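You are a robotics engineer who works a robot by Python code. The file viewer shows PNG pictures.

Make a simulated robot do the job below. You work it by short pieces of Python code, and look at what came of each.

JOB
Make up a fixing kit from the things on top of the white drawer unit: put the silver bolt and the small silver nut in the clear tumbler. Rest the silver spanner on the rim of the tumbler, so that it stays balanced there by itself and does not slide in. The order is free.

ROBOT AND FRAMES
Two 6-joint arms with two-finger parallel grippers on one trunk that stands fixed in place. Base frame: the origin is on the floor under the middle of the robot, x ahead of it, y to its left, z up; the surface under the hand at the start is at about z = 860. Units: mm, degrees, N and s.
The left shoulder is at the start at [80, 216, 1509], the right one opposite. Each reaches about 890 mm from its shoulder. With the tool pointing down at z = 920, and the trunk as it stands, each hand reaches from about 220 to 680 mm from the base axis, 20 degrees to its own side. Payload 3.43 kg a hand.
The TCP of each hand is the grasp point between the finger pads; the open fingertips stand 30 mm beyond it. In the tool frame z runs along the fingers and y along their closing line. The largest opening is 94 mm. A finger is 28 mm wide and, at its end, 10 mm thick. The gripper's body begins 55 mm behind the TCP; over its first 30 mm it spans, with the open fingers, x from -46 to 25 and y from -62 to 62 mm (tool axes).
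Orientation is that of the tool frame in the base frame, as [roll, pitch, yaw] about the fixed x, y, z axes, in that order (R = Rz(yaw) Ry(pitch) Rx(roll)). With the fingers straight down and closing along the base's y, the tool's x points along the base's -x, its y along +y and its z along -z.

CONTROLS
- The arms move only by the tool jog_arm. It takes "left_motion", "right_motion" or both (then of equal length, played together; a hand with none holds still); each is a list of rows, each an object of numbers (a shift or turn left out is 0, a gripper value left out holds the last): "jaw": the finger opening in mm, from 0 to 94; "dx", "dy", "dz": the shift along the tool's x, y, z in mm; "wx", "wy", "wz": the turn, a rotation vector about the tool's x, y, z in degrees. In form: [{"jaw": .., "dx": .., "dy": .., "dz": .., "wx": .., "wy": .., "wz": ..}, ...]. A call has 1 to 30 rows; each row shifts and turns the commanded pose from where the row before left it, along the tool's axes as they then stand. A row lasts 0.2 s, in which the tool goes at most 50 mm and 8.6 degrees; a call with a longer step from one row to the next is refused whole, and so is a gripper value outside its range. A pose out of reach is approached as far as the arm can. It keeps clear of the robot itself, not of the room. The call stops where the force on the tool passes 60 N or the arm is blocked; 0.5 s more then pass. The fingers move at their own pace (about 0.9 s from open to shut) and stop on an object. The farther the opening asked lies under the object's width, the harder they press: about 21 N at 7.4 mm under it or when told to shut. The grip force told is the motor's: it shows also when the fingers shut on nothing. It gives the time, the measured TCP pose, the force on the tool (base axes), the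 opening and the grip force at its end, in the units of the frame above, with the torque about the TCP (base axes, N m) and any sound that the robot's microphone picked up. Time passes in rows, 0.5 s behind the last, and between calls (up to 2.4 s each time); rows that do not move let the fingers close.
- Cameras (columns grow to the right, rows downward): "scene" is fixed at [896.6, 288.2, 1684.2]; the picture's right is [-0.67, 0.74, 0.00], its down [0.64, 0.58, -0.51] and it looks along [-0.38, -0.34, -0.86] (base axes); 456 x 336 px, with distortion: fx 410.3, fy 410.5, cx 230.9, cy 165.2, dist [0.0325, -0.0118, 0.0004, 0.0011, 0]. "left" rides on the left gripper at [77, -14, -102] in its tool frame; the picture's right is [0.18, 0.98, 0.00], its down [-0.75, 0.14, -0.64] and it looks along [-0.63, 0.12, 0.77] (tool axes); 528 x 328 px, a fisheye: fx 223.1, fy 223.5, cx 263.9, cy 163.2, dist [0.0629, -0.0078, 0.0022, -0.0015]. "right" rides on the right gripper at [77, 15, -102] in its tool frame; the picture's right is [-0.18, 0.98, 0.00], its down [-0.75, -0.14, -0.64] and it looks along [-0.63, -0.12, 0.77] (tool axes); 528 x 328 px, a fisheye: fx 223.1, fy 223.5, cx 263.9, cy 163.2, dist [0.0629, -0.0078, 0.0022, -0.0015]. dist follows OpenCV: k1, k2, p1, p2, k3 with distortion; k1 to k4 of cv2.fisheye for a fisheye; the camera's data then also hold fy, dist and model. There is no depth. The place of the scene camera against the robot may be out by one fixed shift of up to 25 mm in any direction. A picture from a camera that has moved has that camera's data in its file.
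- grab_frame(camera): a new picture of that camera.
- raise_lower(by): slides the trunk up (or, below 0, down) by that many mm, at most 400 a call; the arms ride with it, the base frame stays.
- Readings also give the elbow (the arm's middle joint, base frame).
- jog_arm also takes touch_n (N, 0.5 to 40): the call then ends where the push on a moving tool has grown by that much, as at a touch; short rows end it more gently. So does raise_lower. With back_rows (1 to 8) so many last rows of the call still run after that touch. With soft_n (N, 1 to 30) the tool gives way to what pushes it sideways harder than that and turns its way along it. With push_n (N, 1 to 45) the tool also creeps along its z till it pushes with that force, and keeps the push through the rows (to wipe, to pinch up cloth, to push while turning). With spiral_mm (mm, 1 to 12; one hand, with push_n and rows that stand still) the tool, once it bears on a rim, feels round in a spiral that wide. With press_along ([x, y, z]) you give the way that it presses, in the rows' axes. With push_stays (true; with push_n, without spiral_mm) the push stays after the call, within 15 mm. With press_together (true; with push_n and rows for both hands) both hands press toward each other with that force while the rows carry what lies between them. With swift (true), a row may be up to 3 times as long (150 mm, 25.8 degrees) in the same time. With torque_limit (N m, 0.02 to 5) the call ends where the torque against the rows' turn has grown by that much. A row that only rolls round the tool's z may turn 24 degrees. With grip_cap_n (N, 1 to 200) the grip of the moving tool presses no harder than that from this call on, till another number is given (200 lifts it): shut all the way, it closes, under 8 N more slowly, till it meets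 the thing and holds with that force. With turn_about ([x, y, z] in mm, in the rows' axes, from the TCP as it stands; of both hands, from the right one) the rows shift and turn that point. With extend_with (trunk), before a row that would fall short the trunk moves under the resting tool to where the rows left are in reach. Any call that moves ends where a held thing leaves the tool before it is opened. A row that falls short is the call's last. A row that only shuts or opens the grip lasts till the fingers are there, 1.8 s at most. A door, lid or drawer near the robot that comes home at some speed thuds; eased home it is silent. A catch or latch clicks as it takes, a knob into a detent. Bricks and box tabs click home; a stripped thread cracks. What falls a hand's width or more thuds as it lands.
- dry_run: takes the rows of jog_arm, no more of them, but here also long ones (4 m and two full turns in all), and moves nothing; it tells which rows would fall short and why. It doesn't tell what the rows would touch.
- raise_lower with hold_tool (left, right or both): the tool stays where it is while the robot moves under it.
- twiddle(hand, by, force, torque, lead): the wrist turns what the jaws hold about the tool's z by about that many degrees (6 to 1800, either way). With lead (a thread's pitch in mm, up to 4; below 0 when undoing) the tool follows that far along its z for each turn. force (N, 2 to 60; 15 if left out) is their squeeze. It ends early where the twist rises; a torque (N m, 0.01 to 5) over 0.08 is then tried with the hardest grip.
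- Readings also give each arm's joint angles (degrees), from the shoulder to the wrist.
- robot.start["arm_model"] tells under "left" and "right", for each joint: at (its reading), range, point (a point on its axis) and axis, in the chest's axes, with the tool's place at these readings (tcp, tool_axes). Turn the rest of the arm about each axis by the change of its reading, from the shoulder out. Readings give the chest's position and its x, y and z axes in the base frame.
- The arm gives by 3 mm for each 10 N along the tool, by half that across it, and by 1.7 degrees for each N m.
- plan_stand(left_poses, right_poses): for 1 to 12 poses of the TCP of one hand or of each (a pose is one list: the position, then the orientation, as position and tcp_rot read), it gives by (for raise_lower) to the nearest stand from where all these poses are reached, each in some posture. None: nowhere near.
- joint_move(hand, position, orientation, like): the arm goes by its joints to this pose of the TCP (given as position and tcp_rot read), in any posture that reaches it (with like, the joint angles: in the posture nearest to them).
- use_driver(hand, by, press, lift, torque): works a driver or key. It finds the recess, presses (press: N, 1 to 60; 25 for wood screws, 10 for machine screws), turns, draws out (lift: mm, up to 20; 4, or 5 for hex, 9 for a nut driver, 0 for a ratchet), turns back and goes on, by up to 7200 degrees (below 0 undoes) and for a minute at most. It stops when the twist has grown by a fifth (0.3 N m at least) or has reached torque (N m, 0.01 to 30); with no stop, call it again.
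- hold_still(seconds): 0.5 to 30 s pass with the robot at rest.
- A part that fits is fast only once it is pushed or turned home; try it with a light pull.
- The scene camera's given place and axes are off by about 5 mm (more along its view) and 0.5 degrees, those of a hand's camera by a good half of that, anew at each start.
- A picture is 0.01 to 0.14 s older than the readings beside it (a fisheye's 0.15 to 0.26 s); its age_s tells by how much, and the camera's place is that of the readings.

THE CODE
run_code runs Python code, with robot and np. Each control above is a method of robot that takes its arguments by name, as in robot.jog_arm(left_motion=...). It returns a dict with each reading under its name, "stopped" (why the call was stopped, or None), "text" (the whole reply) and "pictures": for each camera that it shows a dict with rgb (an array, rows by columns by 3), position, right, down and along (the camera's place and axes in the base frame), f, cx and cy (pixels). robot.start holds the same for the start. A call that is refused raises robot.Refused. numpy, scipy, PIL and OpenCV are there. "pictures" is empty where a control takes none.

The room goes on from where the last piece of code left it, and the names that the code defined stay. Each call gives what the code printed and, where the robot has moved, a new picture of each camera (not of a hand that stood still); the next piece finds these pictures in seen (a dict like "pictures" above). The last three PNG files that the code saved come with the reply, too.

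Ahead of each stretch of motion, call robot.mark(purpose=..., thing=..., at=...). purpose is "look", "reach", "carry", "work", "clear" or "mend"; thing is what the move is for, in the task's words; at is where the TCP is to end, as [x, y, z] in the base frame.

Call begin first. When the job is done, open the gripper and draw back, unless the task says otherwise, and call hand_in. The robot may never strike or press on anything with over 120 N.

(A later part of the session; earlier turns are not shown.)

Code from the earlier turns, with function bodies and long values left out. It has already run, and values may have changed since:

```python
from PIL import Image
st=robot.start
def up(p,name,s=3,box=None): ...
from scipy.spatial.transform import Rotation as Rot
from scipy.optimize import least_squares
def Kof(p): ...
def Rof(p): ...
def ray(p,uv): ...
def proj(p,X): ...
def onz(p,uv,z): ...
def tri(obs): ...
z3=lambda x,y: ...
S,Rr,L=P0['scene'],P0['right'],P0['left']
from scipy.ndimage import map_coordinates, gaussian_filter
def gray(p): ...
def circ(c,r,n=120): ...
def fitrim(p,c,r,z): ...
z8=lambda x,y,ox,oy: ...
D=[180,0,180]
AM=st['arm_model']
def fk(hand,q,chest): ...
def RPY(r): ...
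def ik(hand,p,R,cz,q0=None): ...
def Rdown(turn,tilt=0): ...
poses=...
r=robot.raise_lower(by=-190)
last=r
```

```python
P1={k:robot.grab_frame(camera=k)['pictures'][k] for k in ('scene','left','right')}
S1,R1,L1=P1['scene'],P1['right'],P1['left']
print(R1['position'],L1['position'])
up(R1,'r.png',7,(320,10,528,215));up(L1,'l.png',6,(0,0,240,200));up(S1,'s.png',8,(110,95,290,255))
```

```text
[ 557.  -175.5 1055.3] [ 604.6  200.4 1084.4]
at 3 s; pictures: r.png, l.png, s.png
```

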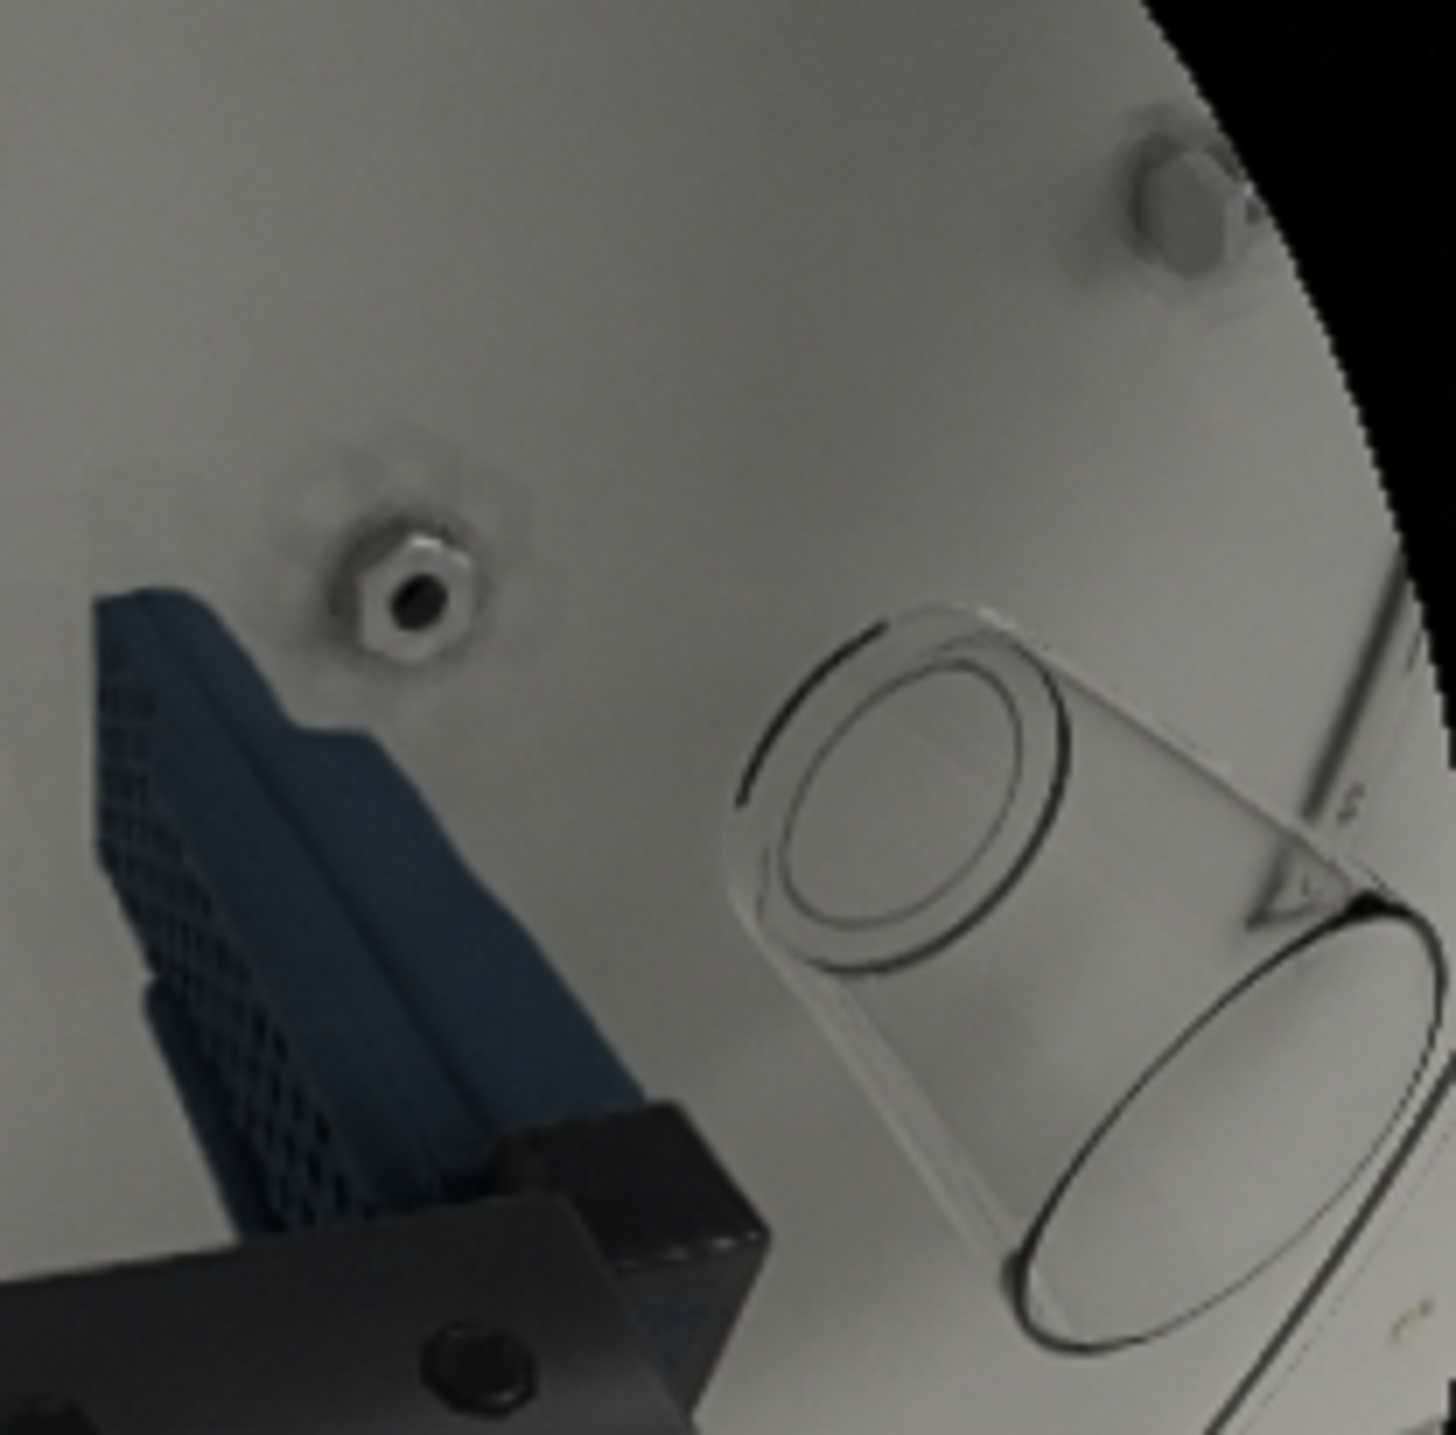

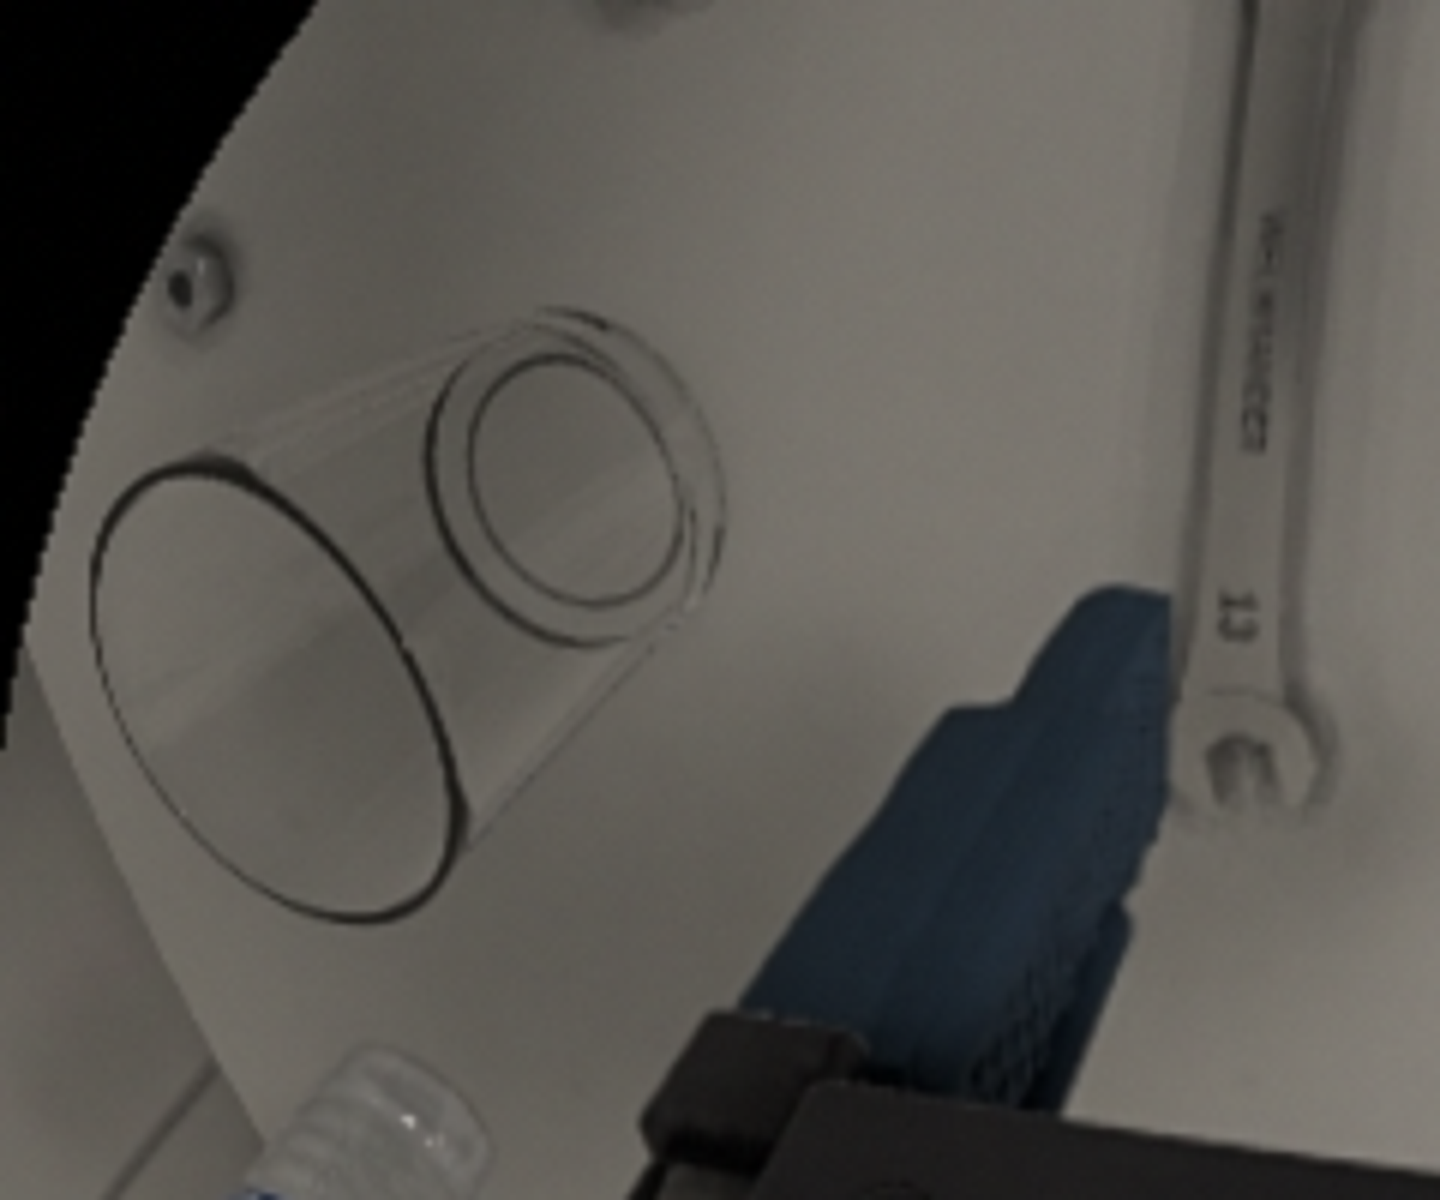

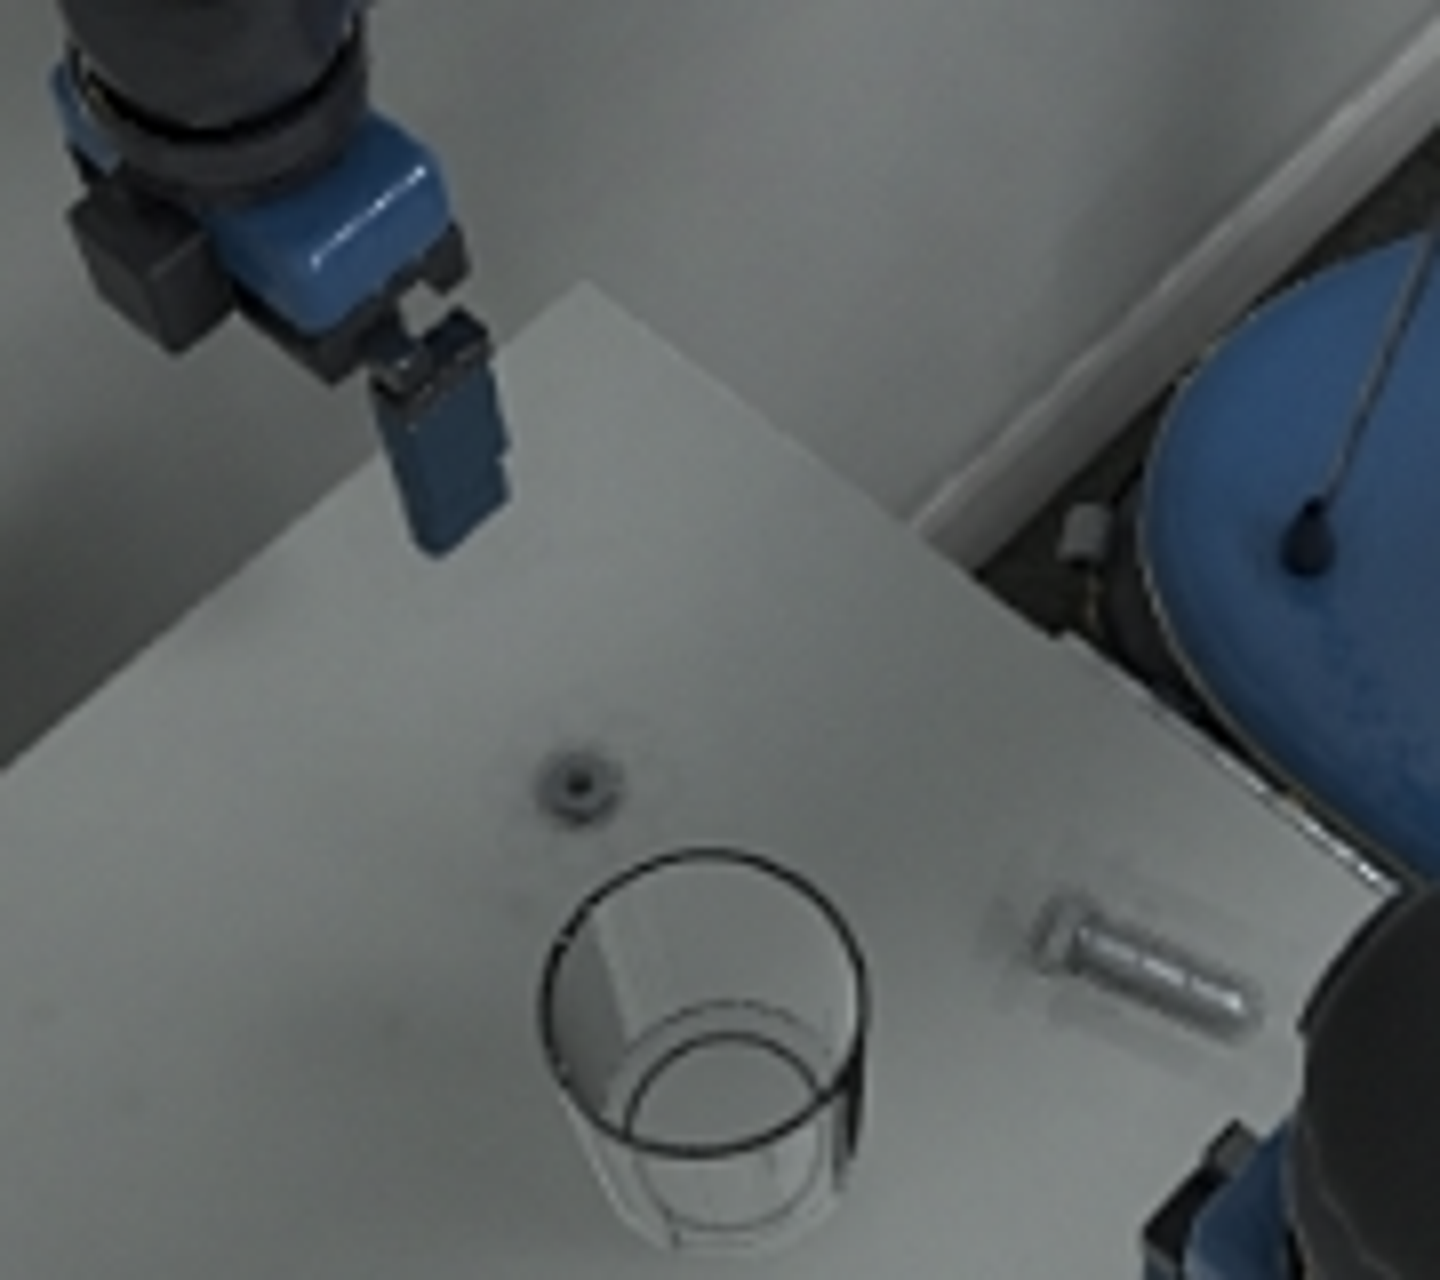

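```python
zz=lambda x,y,s,ox,oy:((x+.5)/s-.5+ox,(y+.5)/s-.5+oy)
nutobs=[(Rr,zz(155,407,8,310,0)),(L,zz(117,175,8,95,0)),(R1,zz(419,602,7,320,10)),(L1,zz(181,290,6,0,0))]
print('nut',tri(nutobs),tri([nutobs[0],nutobs[2]])[0],tri([nutobs[1],nutobs[3]])[0])
tx=[(Rr,zz(1053,595,8,310,0)),(L,zz(1073,482,8,95,0)),(R1,zz(1351,802,7,320,10)),(L1,zz(1238,615,6,0,0))]
print('13',tri(tx),tri([tx[0],tx[2]])[0],tri([tx[1],tx[3]])[0])
hexp=onz(R1,[zz(x,y,7,320,10) for x,y in [(422,536),(474,560),(472,625),(415,667),(362,643),(362,578)]],868)
c=hexp.mean(0); print(c,[(round(np.hypot(*(h-c)[:2]),1),round(np.degrees(np.arctan2(*(h-c)[[1,0]]))%60)) for h in hexp])
for z in (946,949,952,955):
    print(z,[fitrim(p,(699,19),38.5,z)[0] for p in (Rr,R1,L,L1)])
# floor rings
def ringfit(sets,z0,r0):
    def f(v):
        return np.concatenate([ (lambda X:np.hypot(X[:,0]-v[0],X[:,1]-v[1])-v[3])(onz(p,pts,v[2])) for p,pts in sets])
    o=least_squares(f,[699,19,z0,r0]); return o.x,np.abs(o.fun).max()
print('small ring',ringfit([(R1,[zz(x,y,7,320,10) for x,y in [(960,662),(1020,750),(950,880),(850,925),(783,850),(850,722)]]),(L1,[zz(x,y,6,0,0) for x,y in [(555,358),(470,460),(520,570),(600,604),(682,510),(640,405)]])],865,26))
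print('floor ring',ringfit([(R1,[zz(x,y,7,320,10) for x,y in [(1040,665),(1065,750),(1020,865),(950,940),(850,972),(762,900)]]),(L1,[zz(x,y,6,0,0) for x,y in [(445,390),(430,460),(470,570),(540,630),(600,643),(692,540),(600,355)]])],868,32))
print('foot',ringfit([(R1,[zz(x,y,7,320,10) for x,y in [(882,627),(800,700),(742,802),(940,603),(725,860)]]),(L1,[zz(x,y,6,0,0) for x,y in [(570,312),(605,325),(680,395),(722,490),(712,580)]])],860,33))
# finger outline in the tool frame of the right hand
def toolcam(p,pos,rot):
    R=RPY(rot); q=dict(p); q['position']=R.T@(p['position']-np.array(pos))
    for k in ('right','down','along'): q[k]=R.T@p[k]
    return q
TR=toolcam(R1,last['right_position'],last['right_tcp_rot']); print(TR['position'])
def onx(p,uv,x):
    d=ray(p,uv); return p['position']+d*(x-p['position'][0])/d[0]
for x,y in [(96,598),(190,590),(290,722),(368,735),(510,925),(640,1095),(680,1105),(765,1235)]:
    print((x,y),onx(TR,zz(x,y,7,320,10),14),onx(TR,zz(x,y,7,320,10),12))
print(onx(TR,zz(98,855,7,320,10),-14))
print('bolt S',[onz(S1,zz(x,y,8,110,95),868) for x,y in [(1040,930),(1075,940),(1255,1020),(1160,950),(1145,1000)]],'nut S',onz(S1,zz(579,783,8,110,95),868))
```

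```text
nut (array([653. , -82.1, 867.5]), [array([0.5, 1.2]), array([ 0.1, -1.5]), array([-1. ,  2.8]), array([ 0.4, -1.4])]) [649.9 -82.7 869.3] [655.2 -81.9 868.7]
13 (array([710.8, 157.1, 866.2]), [array([0.2, 0.6]), array([ 0.7, -1.7]), array([-0.8,  2. ]), array([-0. , -0.9])]) [708.6 156.9 866. ] [717.  155.1 855.8]
[649.9 -81.6 868. ] [(np.float64(9.7), 1), (np.float64(9.7), 5), (np.float64(9.7), 4), (np.float64(10.0), 2), (np.float64(9.7), 3), (np.float64(9.8), 3)]
946 [array([699.4,  22.4,  39.7]), array([703.8,  32.7,  41.5]), array([702. ,  15.6,  39.3]), array([703.4,  10.5,  40.6])]
949 [array([698. ,  20.4,  39.3]), array([699.8,  27. ,  40.3]), array([701.1,  17.3,  38.9]), array([701.2,  14.6,  39.8])]
952 [array([696.6,  18.4,  38.9]), array([695.8,  21.3,  39.2]), array([700.3,  19. ,  38.6]), array([699.1,  18.7,  38.9])]
955 [array([695.2,  16.5,  38.5]), array([691.8,  15.5,  38. ]), array([699.4,  20.7,  38.2]), array([564.4, -50.1,  88.7])]
small ring (array([696.8,  19.5, 865.6,  25.8]), np.float64(2.440790730748173))
floor ring (array([697.1,  19.5, 870.6,  32.2]), np.float64(2.1725209937166454))
foot (array([697.5,  18.2, 864.8,  35.9]), np.float64(3.2535742019930893))
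[  79.5   14.1 -101.9]
(96, 598) [14.  50.4 40.4] [12.  51.5 44.7]
(190, 590) [14.  59.9 39.7] [12.  61.3 44. ]
(290, 722) [14.  59.8 11.3] [12.  61.2 14.8]
(368, 735) [14.  65.5  7.7] [12.  67.1 11. ]
(510, 925) [ 14.   65.2 -19.8] [ 12.   66.8 -17.3]
(640, 1095) [ 14.   65.9 -38.1] [ 12.   67.5 -36.1]
(680, 1105) [ 14.   68.1 -39.5] [ 12.   69.7 -37.6]
(765, 1235) [ 14.   67.9 -50.6] [ 12.   69.6 -49.1]
[-14.   49.3  36.8]
bolt S [array([608.8,  53.9, 868. ]), array([604.6,  62.9, 868. ]), array([589.9, 113.9, 868. ]), array([591.4,  81.9, 868. ]), array([605.2,  88.3, 868. ])] nut S [661.2 -70.9 868. ]
at 3 s; pictures: none, as the robot has not moved
```

```python
g=robot.grab_frame(camera='right'); print(g['text'], g['pictures']['right']['position'])
g=robot.grab_frame(camera='left'); print(g['text'], g['pictures']['left']['position'])
def avgframes(cam,n=6):
    ps=[robot.grab_frame(camera=cam)['pictures'][cam] for _ in range(n)]
    q=dict(ps[-1]); q['rgb']=np.mean([np.asarray(p['rgb'],float) for p in ps],0); return q
def upg(p,name,s,box,gain=1.0,gamma=1.0):
    a=np.clip(255*(np.asarray(p['rgb'],float)*gain/255)**gamma,0,255).astype(np.uint8)
    im=Image.fromarray(a).crop(box); im.resize((im.width*s,im.height*s),Image.BICUBIC).save(name)
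upg(R1,'r.png',6,(140,80,390,190),1.6,0.8);upg(L1,'l.png',6,(140,80,390,190),1.6,0.8)
```

```text
taken [ 557.  -175.5 1055.3]
taken [ 604.6  200.4 1084.4]
at 3 s; pictures: r.png, l.png
```

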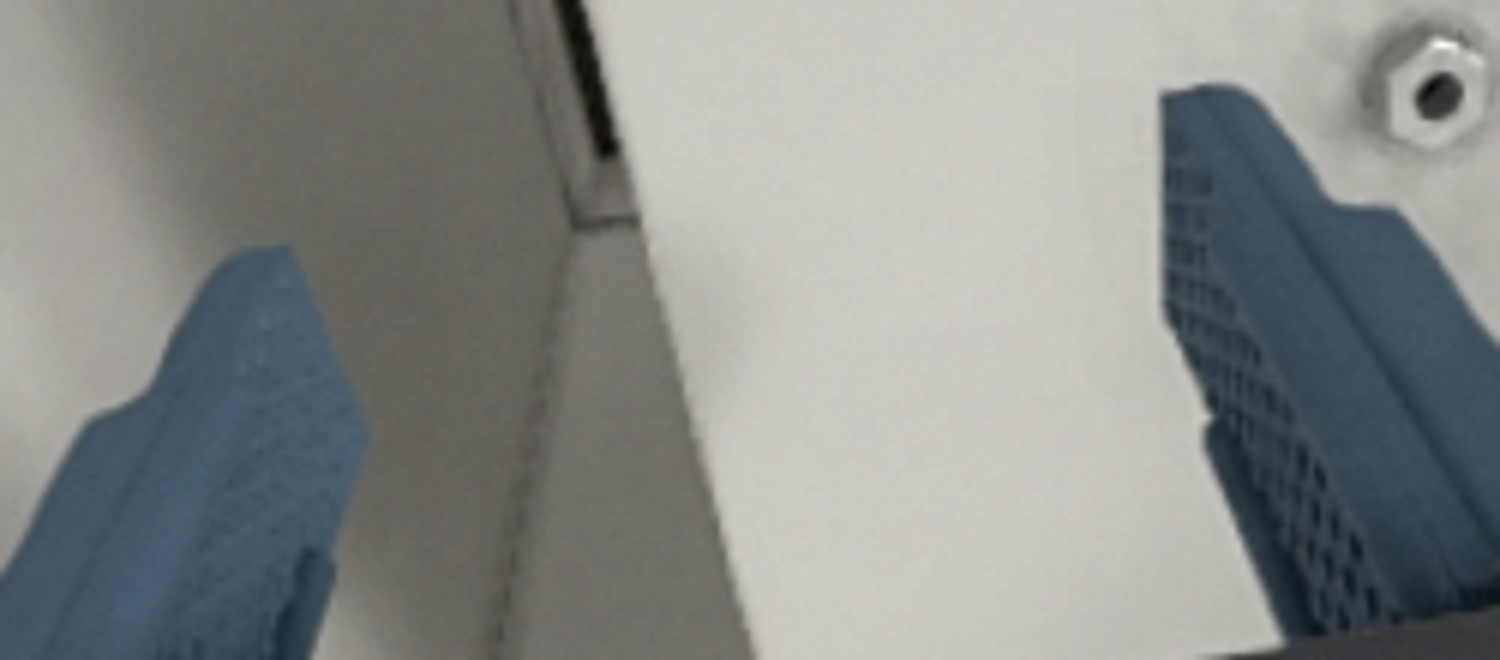

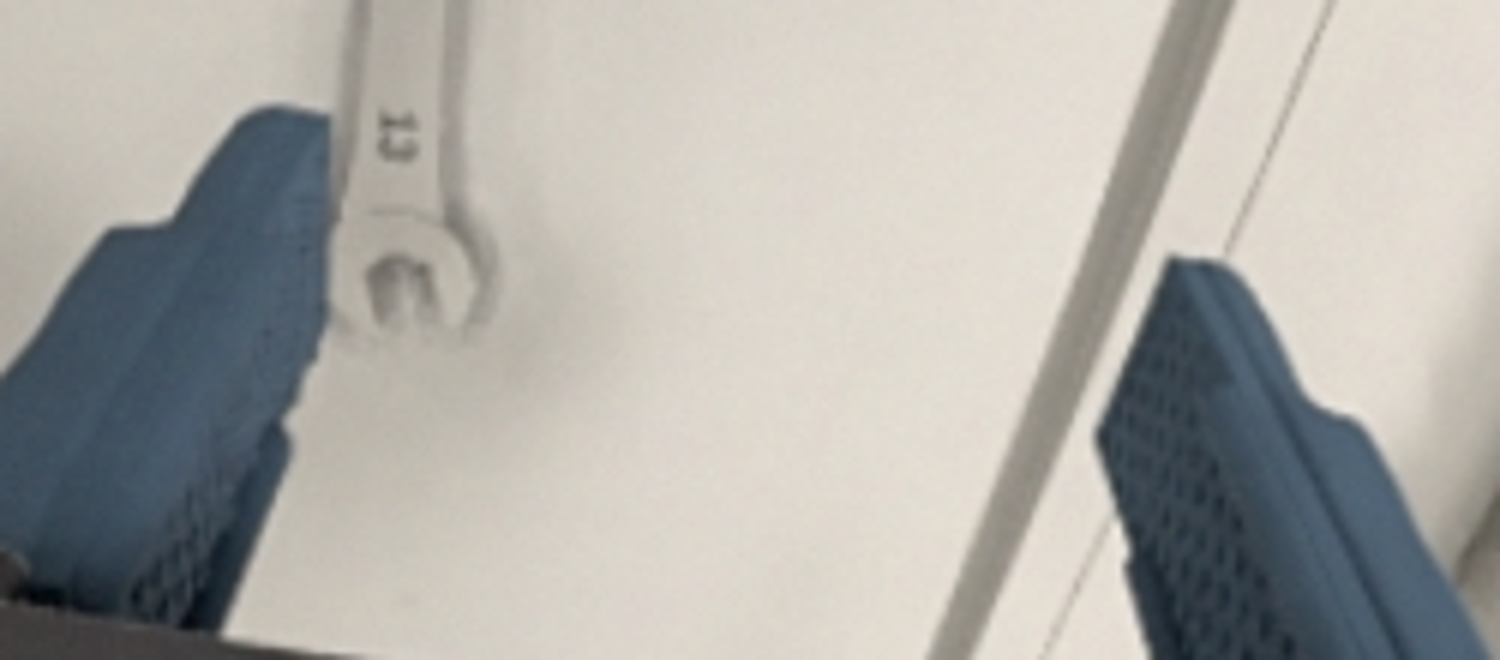

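```python
np.set_printoptions(precision=2,suppress=True)
Mpos={'left':np.array([77.,-14,-102]),'right':np.array([77.,15,-102])}
Mrot={}
for h,pp in (('left',[(L,st),(L1,last)]),('right',[(Rr,st),(R1,last)])):
    Mrot[h]=Rot.from_matrix([RPY(r[h+'_tcp_rot']).T@Rof(p) for p,r in pp]).mean().as_matrix()
def toolpose(h,p,r):
    Ra=Rof(p)@Mrot[h].T; pa=p['position']-Ra@Mpos[h]
    if r is None: return pa,Ra
    Rb=RPY(r[h+'_tcp_rot']); pb=np.array(r[h+'_position'])
    return (pa+pb)/2, Rot.from_matrix([Ra,Rb]).mean().as_matrix()
def rimpts(p,c,r,z,n=40,mask=None):
    g=gaussian_filter(gray(p),0.5); out=[]
    C=circ([c[0],c[1],z],r,n); uv=proj(p,C); uv2=proj(p,circ([c[0],c[1],z],r+1,n))
    T=np.roll(uv,-1,0)-np.roll(uv,1,0); N=np.c_[T[:,1],-T[:,0]]; N/=np.linalg.norm(N,axis=1,keepdims=True)
    s=np.linspace(-2.5,2.5,51)
    for a,nn in zip(uv,N):
        if not(3<a[0]<g.shape[1]-4 and 3<a[1]<g.shape[0]-4): continue
        q=a+s[:,None]*nn; v=map_coordinates(g,[q[:,1],q[:,0]],order=3,mode='nearest'); i=v.argmin()
        if 3<i<47 and min(v[0],v[-1])-v[i]>6: out.append(q[i])
    return np.array(out)
FR={}
def addframe(name,h,p,r,pts,rim=None):
    FR[name]=dict(h=h,p=p,pose=toolpose(h,p,r),pts=pts,rim=rim)
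def rp(p):
    x=fitrim(p,(698,19),38.8,952)[0]; return rimpts(p,x,x[2],952)
addframe('R0','right',Rr,st,{'nut':nutobs[0][1],'13':tx[0][1]},rp(Rr))
addframe('L0','left',L,st,{'nut':nutobs[1][1],'13':tx[1][1]},rp(L))
addframe('R1','right',R1,last,{'nut':nutobs[2][1],'13':tx[2][1]},rp(R1))
addframe('L1','left',L1,last,{'nut':nutobs[3][1],'13':tx[3][1]},rp(L1))
TIPS={'right':[((1,-1),(292,245)),((-1,-1),(372,436)),((1,1),(1160,94)),((-1,1),(1164,308))],
      'left':[((1,-1),(330,116)),((-1,-1),(328,322)),((1,1),(1169,257)),((-1,1),(1095,436))]}
PT0={'nut':[653,-82,868],'13':[711,157,865]}
def mkcam(p,pos,R):
    q=dict(p); q['position']=pos; q['right'],q['down'],q['along']=R[:,0],R[:,1],R[:,2]; return q
def BA(verbose=True):
    fn=list(FR); pn=list(PT0)
    x0=np.r_[np.zeros(12),[14,30],[698,19,952,38.8],np.zeros(6*len(fn)),np.ravel([PT0[k] for k in pn])]
    def un(x):
        m={h:(Mpos[h]+x[6*i:6*i+3],Rot.from_rotvec(np.radians(x[6*i+3:6*i+6])).as_matrix()@Mrot[h]) for i,h in enumerate(('left','right'))}
        cams={}
        for i,k in enumerate(fn):
            F=FR[k]; d=x[18+6*i:24+6*i]; P=F['pose'][0]+d[:3]; R=Rot.from_rotvec(np.radians(d[3:])).as_matrix()@F['pose'][1]
            cams[k]=mkcam(F['p'],P+R@m[F['h']][0],R@m[F['h']][1])
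        return m,cams,dict(zip(pn,x[18+6*len(fn):].reshape(-1,3)))
    def f(x):
        m,cams,pts=un(x); res=[x[0:3]/2,x[3:6]/.25,x[6:9]/2,x[9:12]/.25,[(x[12]-14)/1.5,(x[13]-30)/.7]]
        for i,k in enumerate(fn):
            d=x[18+6*i:24+6*i]; res+=[d[:3]/.7,d[3:]/.08]; F=FR[k]
            for n,uv in F['pts'].items(): res.append((proj(cams[k],pts[n])-uv)/.4)
            if F['rim'] is not None:
                X=onz(cams[k],F['rim'],x[16]); a=np.arctan2(X[:,1]-x[15],X[:,0]-x[14])
                c=lambda a:np.c_[x[14]+x[17]*np.cos(a),x[15]+x[17]*np.sin(a),np.full(len(a),x[16])]
                u=proj(cams[k],c(a)); t=proj(cams[k],c(a+.01))-u; t/=np.linalg.norm(t,axis=1,keepdims=True); e=F['rim']-u
                res.append((e[:,0]*t[:,1]-e[:,1]*t[:,0])/.9)
        for h in TIPS:
            c=mkcam(R1,*m[h])
            for (sx,sy),uv in TIPS[h]: res.append((proj(c,[sx*x[12],sy*47,x[13]])-zz(*uv,6,140,80))/.6)
        return np.concatenate([np.ravel(a) for a in res])
    o=least_squares(f,x0,loss='soft_l1',f_scale=2); x=o.x; m,cams,pts=un(x)
    sd=np.sqrt(np.diag(np.linalg.inv(o.jac.T@o.jac)))
    if verbose:
        print('cost',o.cost,len(o.fun),'max',np.abs(o.fun).max()); print('L',x[:6],'R',x[6:12],'tip',x[12:14]); print('rim',x[14:18],'+-',sd[14:18]); print(pts,sd[18+6*len(fn):]); print('tipres',o.fun[-16:]*.6)
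    return m,cams,pts,x[14:18]
MOUNT,CAMS,PTS,RIM=BA()
```

```text
cost 19.14706373845887 225 max 2.496878380146556
L [-1.49  0.02  0.69 -0.17  0.26  0.06] R [-4.99 -0.41  4.86 -0.16 -0.04  0.03] tip [13.22 29.51]
rim [700.73  19.17 948.88  38.89] +- [0.71 0.6  1.14 0.14]
{'nut': array([655.59, -81.9 , 864.78]), '13': array([714.29, 157.82, 861.82])} [0.83 0.66 1.49 1.02 0.73 1.68]
tipres [ 0.11 -0.03  0.09 -0.57 -0.12  0.29 -0.23  0.38  0.23 -0.01  0.1   0.02
 -0.02 -0.23 -0.17  0.23]
at 3 s; pictures: none, as the robot has not moved
```

```python
from scipy.interpolate import PchipInterpolator
from scipy.spatial.transform import Slerp
def pose(h,r=None):
    r=r or last; return np.array(r[h+'_position'],float),RPY(r[h+'_tcp_rot'])
def path(p0,R0,wps,n,ease=True,w_rot=3.0):
    """smooth path through waypoints (p,R); returns n poses"""
    Ps=np.array([p0]+[w[0] for w in wps],float); Rs=Rot.from_matrix([R0]+[w[1] for w in wps])
    seg=[max(np.linalg.norm(Ps[i+1]-Ps[i]),w_rot*np.degrees((Rs[i].inv()*Rs[i+1]).magnitude()),1e-3) for i in range(len(wps))]
    s=np.r_[0,np.cumsum(seg)]; s/=s[-1]
    u=np.linspace(0,1,n+1)[1:]
    if ease: u=0.45*u+0.55*(1-np.cos(np.pi*u))/2
    u=np.clip(u,0,1)
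    return list(zip(PchipInterpolator(s,Ps)(u),Slerp(s,Rs)(u).as_matrix()))
def torows(p0,R0,poses,jaws=None):
    rows=[];p,R=p0,R0
    for i,(q,Q) in enumerate(poses):
        d=R.T@(q-p); w=np.degrees(Rot.from_matrix(R.T@Q).as_rotvec())
        row=dict(zip(('dx','dy','dz','wx','wy','wz'),[round(float(a),3) for a in np.r_[d,w]]))
        if jaws is not None and jaws[i] is not None: row['jaw']=float(jaws[i])
        rows.append(row);p,R=q,Q
    return rows
def show(r,h):
    print('stopped',r['stopped'],'t',r['t'],'chest',r['chest position'][2]); print({k[len(h)+1:]:v for k,v in r.items() if k.startswith(h)})
    print([l for l in r['text'].split('\n') if not l.startswith(('left_','right_','t:','trunk','chest'))])
p0,R0=toolpose('right',R1,last)
hov=np.array([655.6,-81.9,918]); Rn=Rdown(63)
rows=torows(p0,R0,path(p0,R0,[(hov,Rn)],11),[40]*11)
print(max(abs(r['wz']) for r in rows))
print(robot.dry_run(right_motion=rows)['text'])
robot.mark(purpose="reach",thing="small silver nut",at=[655.6,-81.9,889])
last=robot.jog_arm(right_motion=rows); show(last,'right')
R2=robot.grab_frame(camera='right')['pictures']['right']; r2=last
up(R2,'r.png',3)
```

```text
7.518
every row is in reach
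stopped None t 5.8 chest 1318.0
{'position': [655.4, -81.2, 916.7], 'tcp_rot': [179.9, 0.0, -117.0], 'ft_force': [0.6, -0.3, 1.2], 'ft_torque': [0.0, 0.04, 0.01], 'gripper_width': 40.2, 'grasp_force': 0.0, 'joint angles': [-13.2, 43.0, 0.0, 61.5, 0.0, -104.6, -49.8], 'elbow': [346.1, -152.5, 1077.1], "joints allow a turn about the tool's z of": [220.0, -120.0]}
["right joints allow a turn about the tool's z of: [220.0, -120.0]"]
at 6 s; pictures: scene, right, r.png
```

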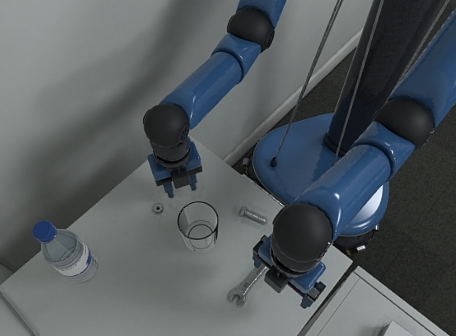

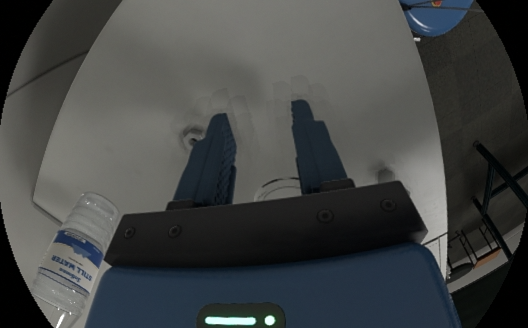

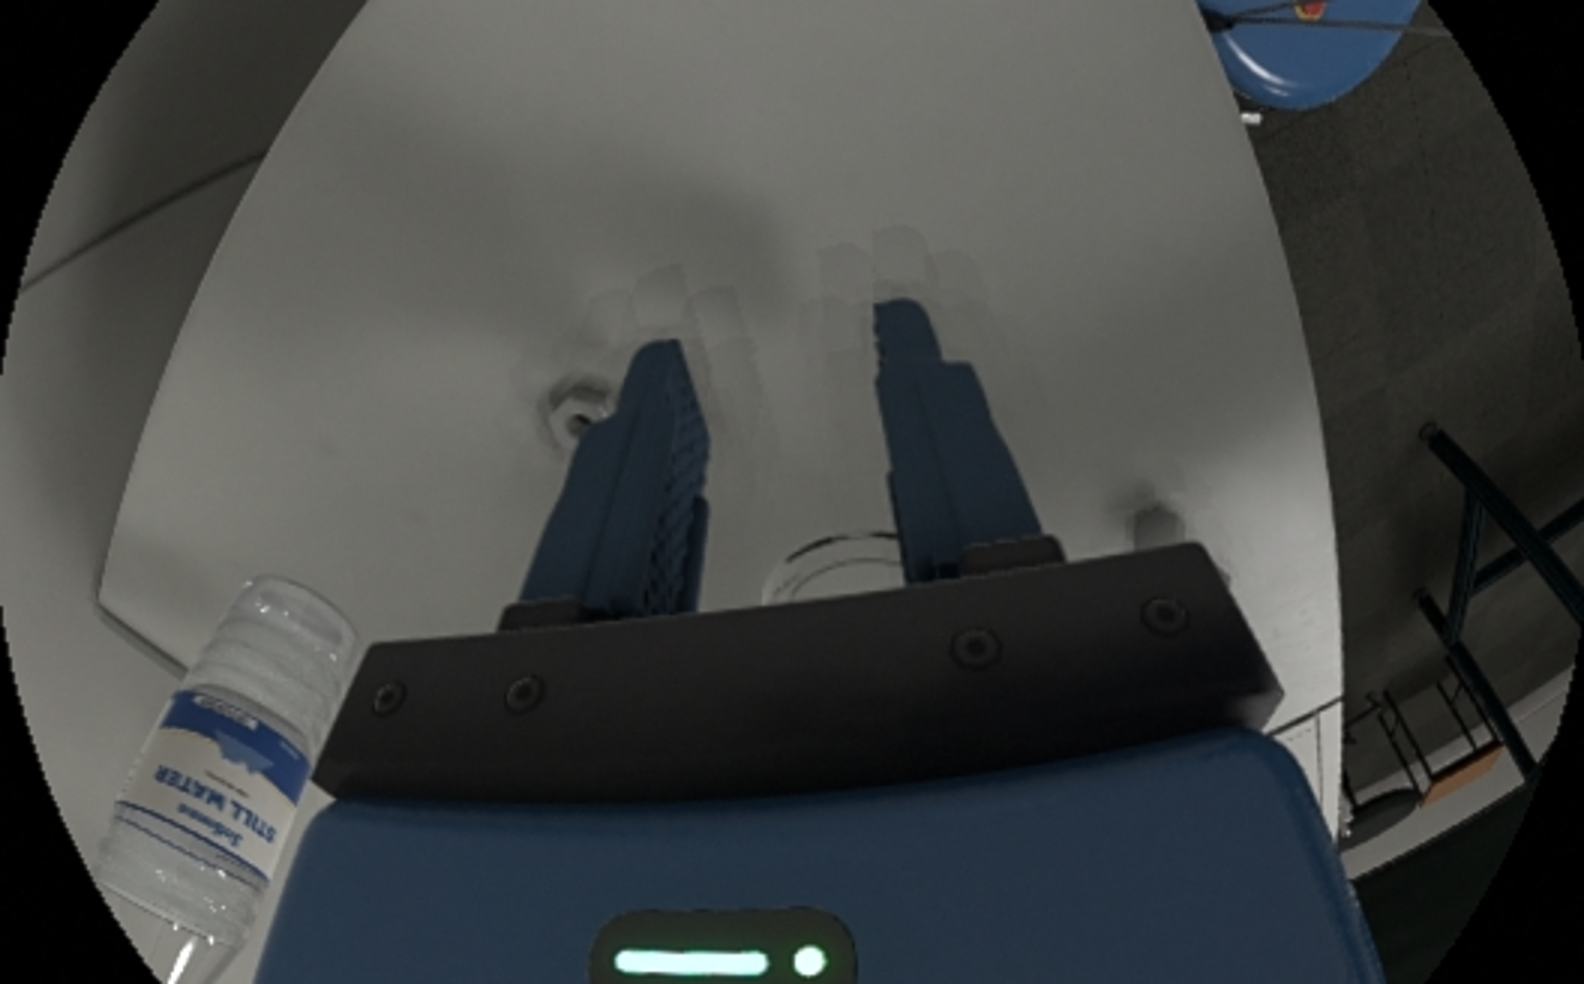

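```python
S2=robot.grab_frame(camera='scene')['pictures']['scene']
L2=robot.grab_frame(camera='left')['pictures']['left']
R2=avgframes('right',4)
def calcam(h,p,r=None):
    P,R=toolpose(h,p,r); return mkcam(p,P+R@MOUNT[h][0],R@MOUNT[h][1])
upg(R2,'r.png',12,(160,100,260,180),1.6,0.8); up(S2,'s.png',8,(120,160,290,320)); upg(L2,'l.png',6,(0,0,240,200),1.5,.9)
print(onz(calcam('right',R2,r2),z3(579,426),865))
```

```text
[718.31 -94.74 865.  ]
at 6 s; pictures: r.png, s.png, l.png
```

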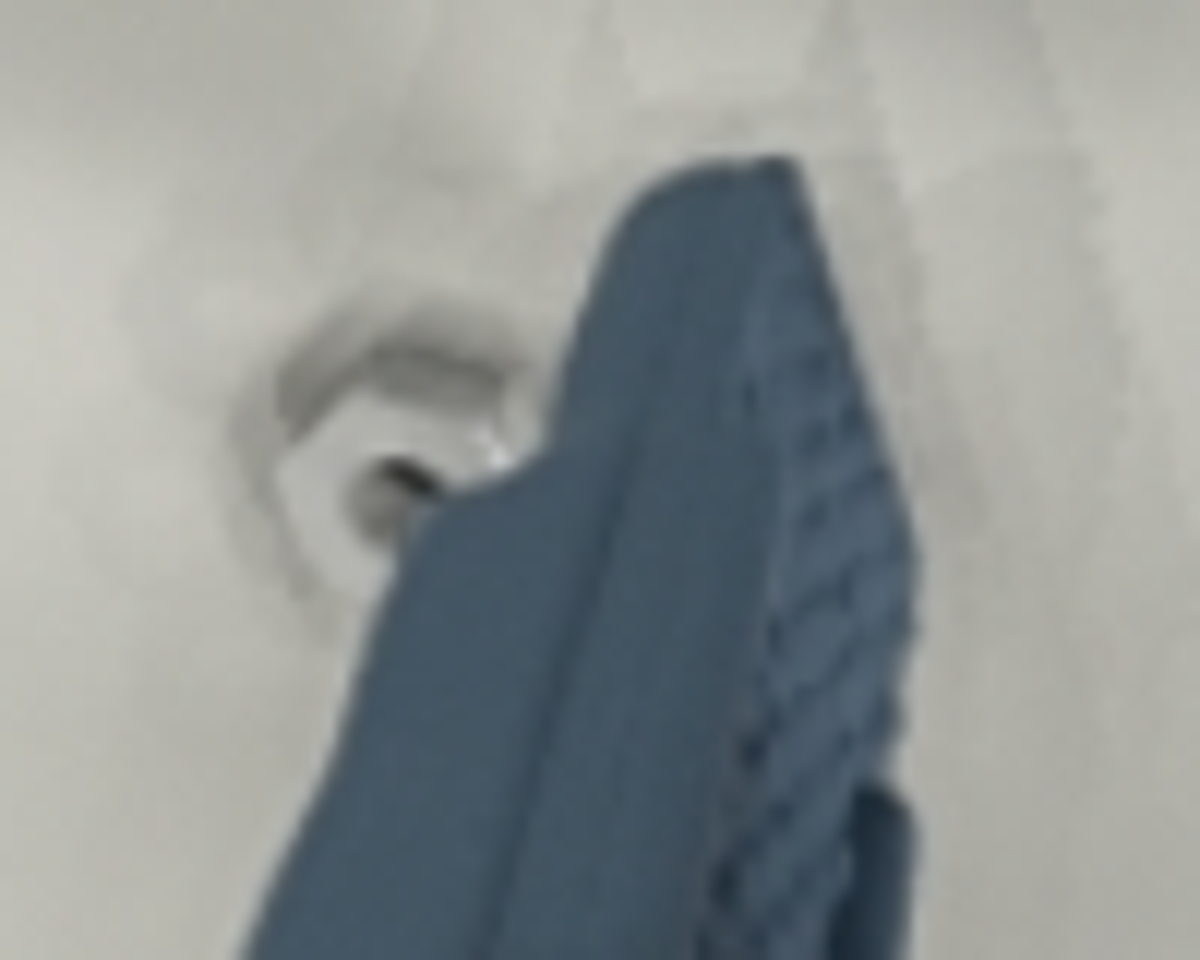

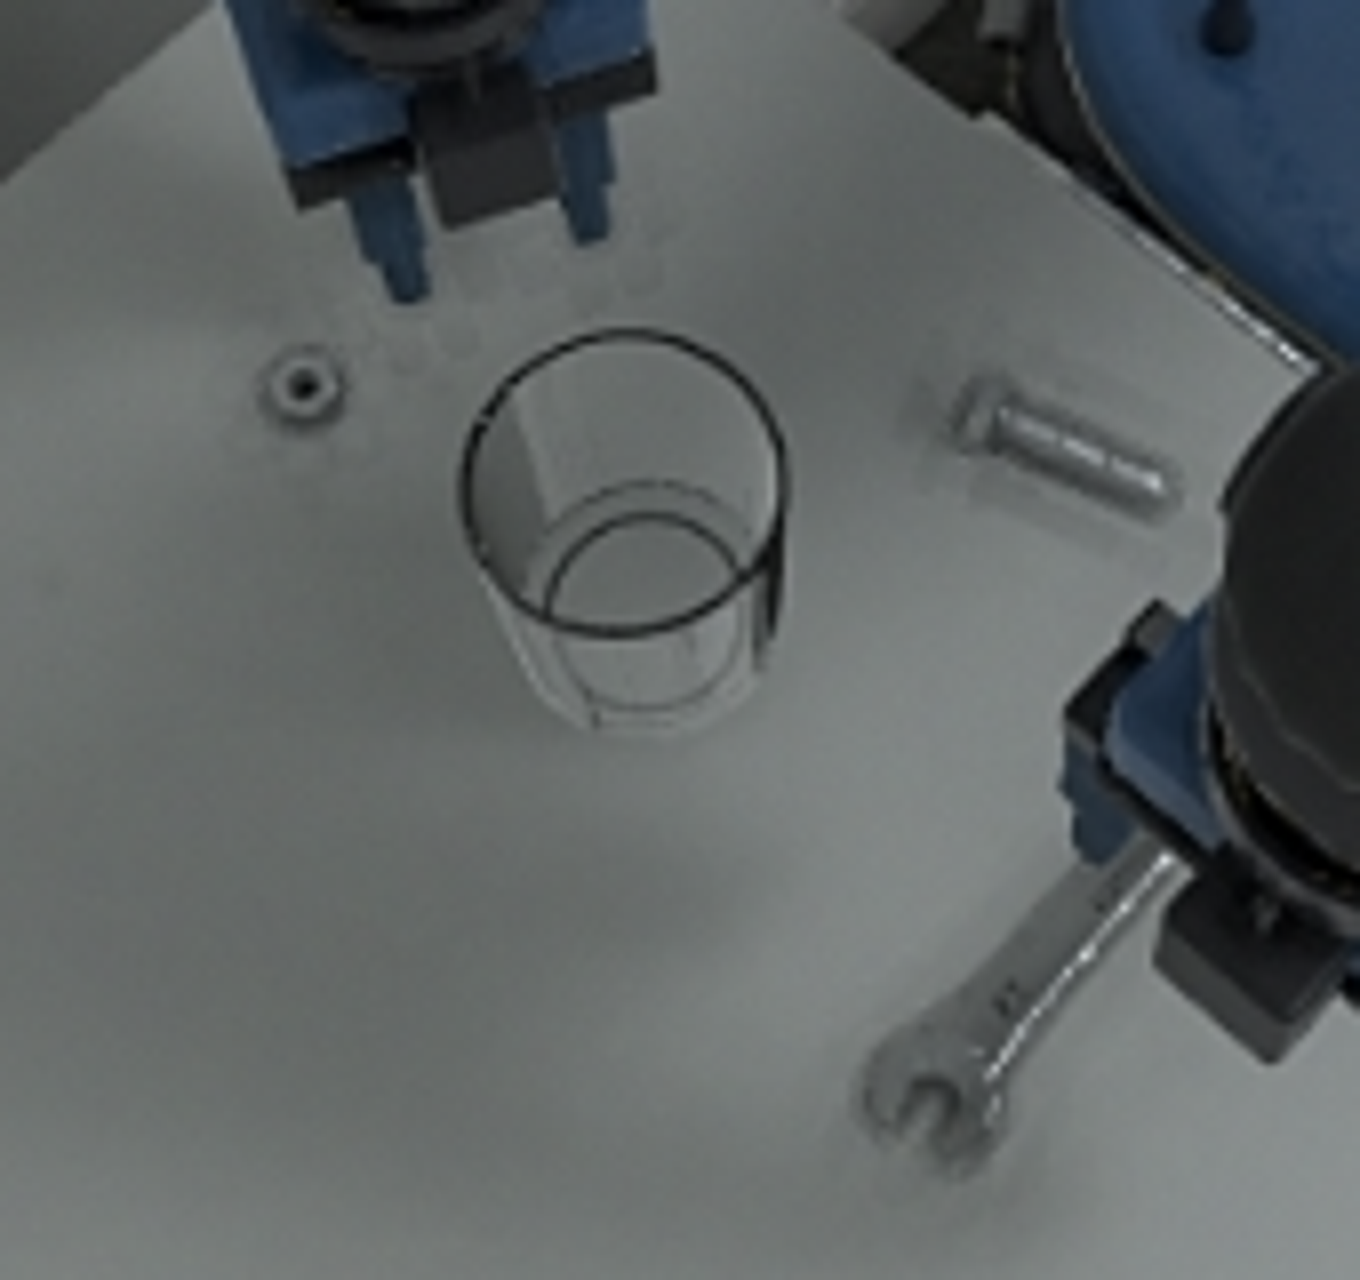

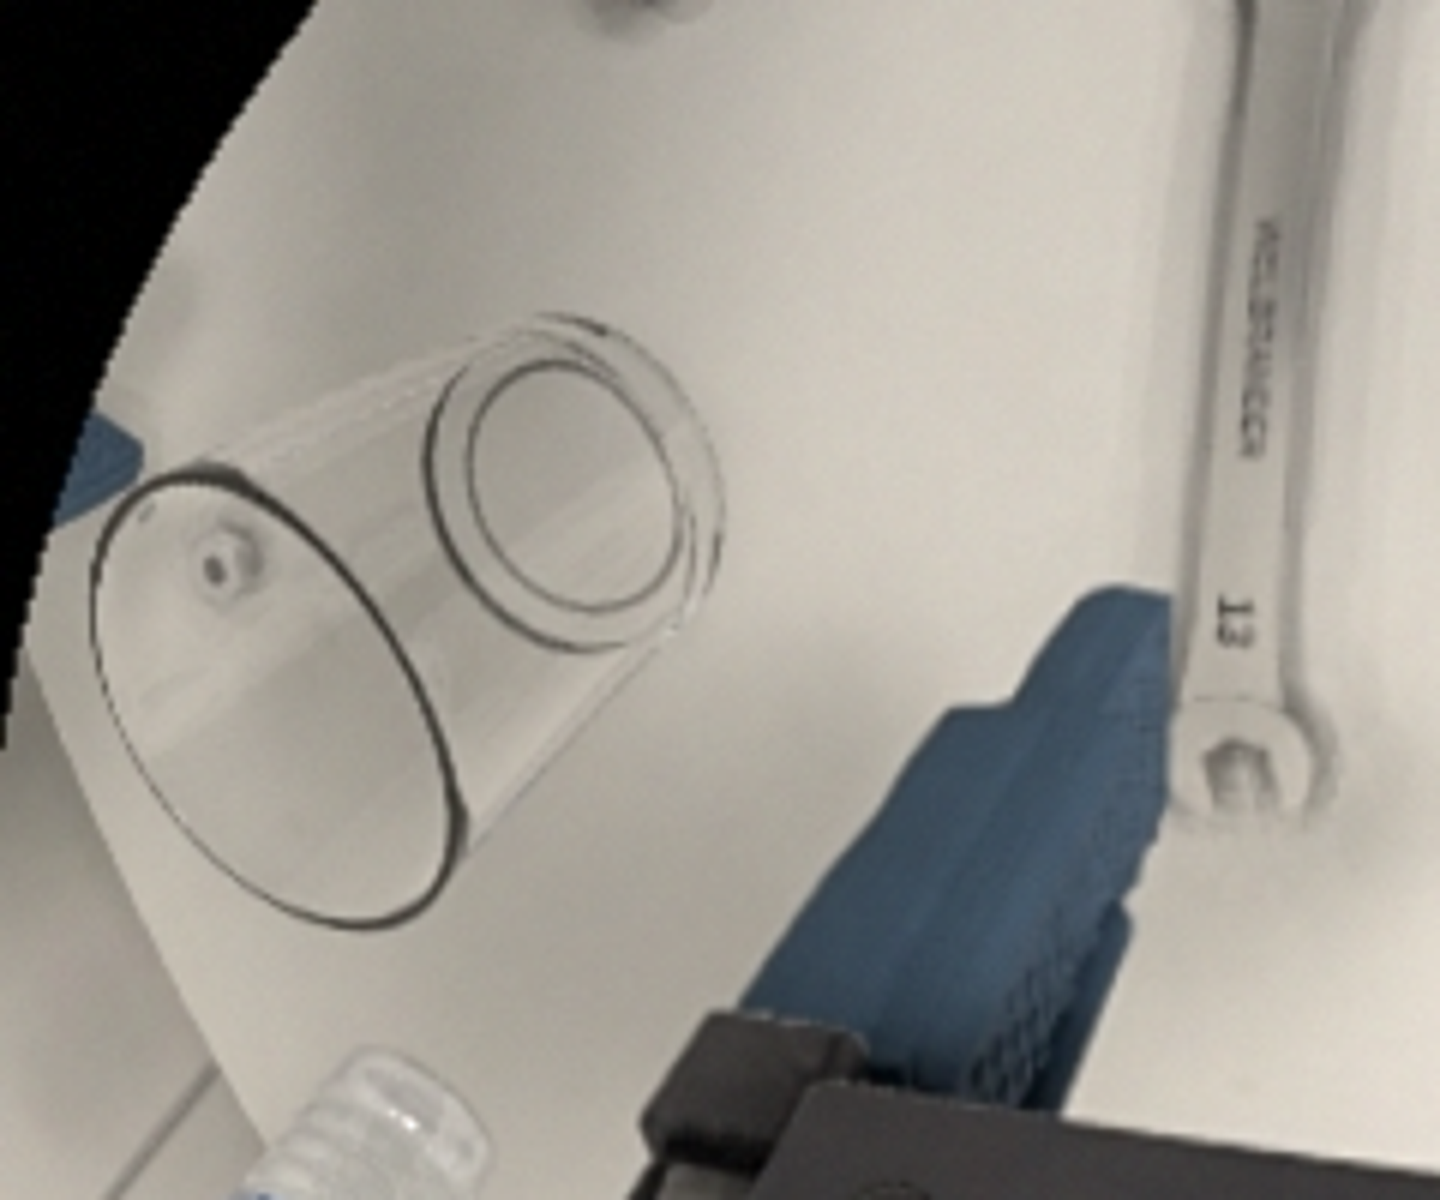

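```python
C2=calcam('right',R2,r2)
c=onz(C2,zz(397,503,12,160,100),865)
hx=onz(C2,[zz(x,y,12,160,100) for x,y in [(275,478),(365,392),(480,415),(315,590)]],865)
print(c,[(round(np.hypot(*(h-c)[:2]),1),round(np.degrees(np.arctan2(*(h-c)[[1,0]]))%60)) for h in hx],[round(np.degrees(np.arctan2(*(hx[i+1]-hx[i])[[1,0]]))%60) for i in (0,1)])
print(tri([(C2,zz(397,503,12,160,100)),(calcam('left',L2,last),zz(215,571,6,0,0))]))
print('scene shift',onz(S2,zz(302,386,8,120,160),868)-onz(S1,zz(579,783,8,110,95),868))
for cz in (1318,1300,1285):
    print(cz,[ (lambda r:(r[0][[3,5,6]].round().tolist(),float(r[1])))(ik('right',np.array(p),Rdown(63),cz)) for p in ([718,-95,889],[718,-95,1000],[701,19,1000],[701,19,912])])
p0,R0=toolpose('right',R2,r2)
rows=torows(p0,R0,path(p0,R0,[([716,-94.5,905],Rn),([718.3,-94.7,889],Rn)],6))
print(robot.dry_run(right_motion=rows)['text'])
rows=torows(p0,R0,path(p0,R0,[([718.3,-94.7,990],Rn),([701,19,1000],Rn),([701,19,910],Rn)],16))
print(robot.dry_run(right_motion=rows)['text'])
```

```text
[718.18 -94.91 865.  ] [(np.float64(8.8), 7), (np.float64(9.1), 56), (np.float64(10.1), 7), (np.float64(10.6), 6)] [3, 8]
(array([720.18, -94.56, 864.1 ]), [array([-1. ,  0.9]), array([ 0.2, -0.8])])
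scene shift [ 62.15 -13.04   0.  ]
1318 [([12.0, -77.0, -52.0], 2.4), ([43.0, -103.0, -52.0], 0.0), ([32.0, -98.0, -42.0], 0.0), ([12.0, -78.0, -42.0], 7.2)]
1300 [([22.0, -84.0, -52.0], 0.0), ([45.0, -106.0, -52.0], 0.0), ([35.0, -100.0, -42.0], 0.0), ([12.0, -80.0, -42.0], 3.6)]
1285 [([29.0, -89.0, -52.0], 0.0), ([46.0, -108.0, -52.0], 0.0), ([37.0, -103.0, -42.0], 0.0), ([12.0, -82.0, -42.0], 0.9)]
every row is in reach
right hand would fall short: row 15, 16 (row 15: the arm is stretched; short by 17.0 mm and 0.0 degrees; the last pose is in reach with the trunk moved by -50.0 mm; with extend_with the robot looks for a place from which the rows are in reach)
at 6 s; pictures: scene
```

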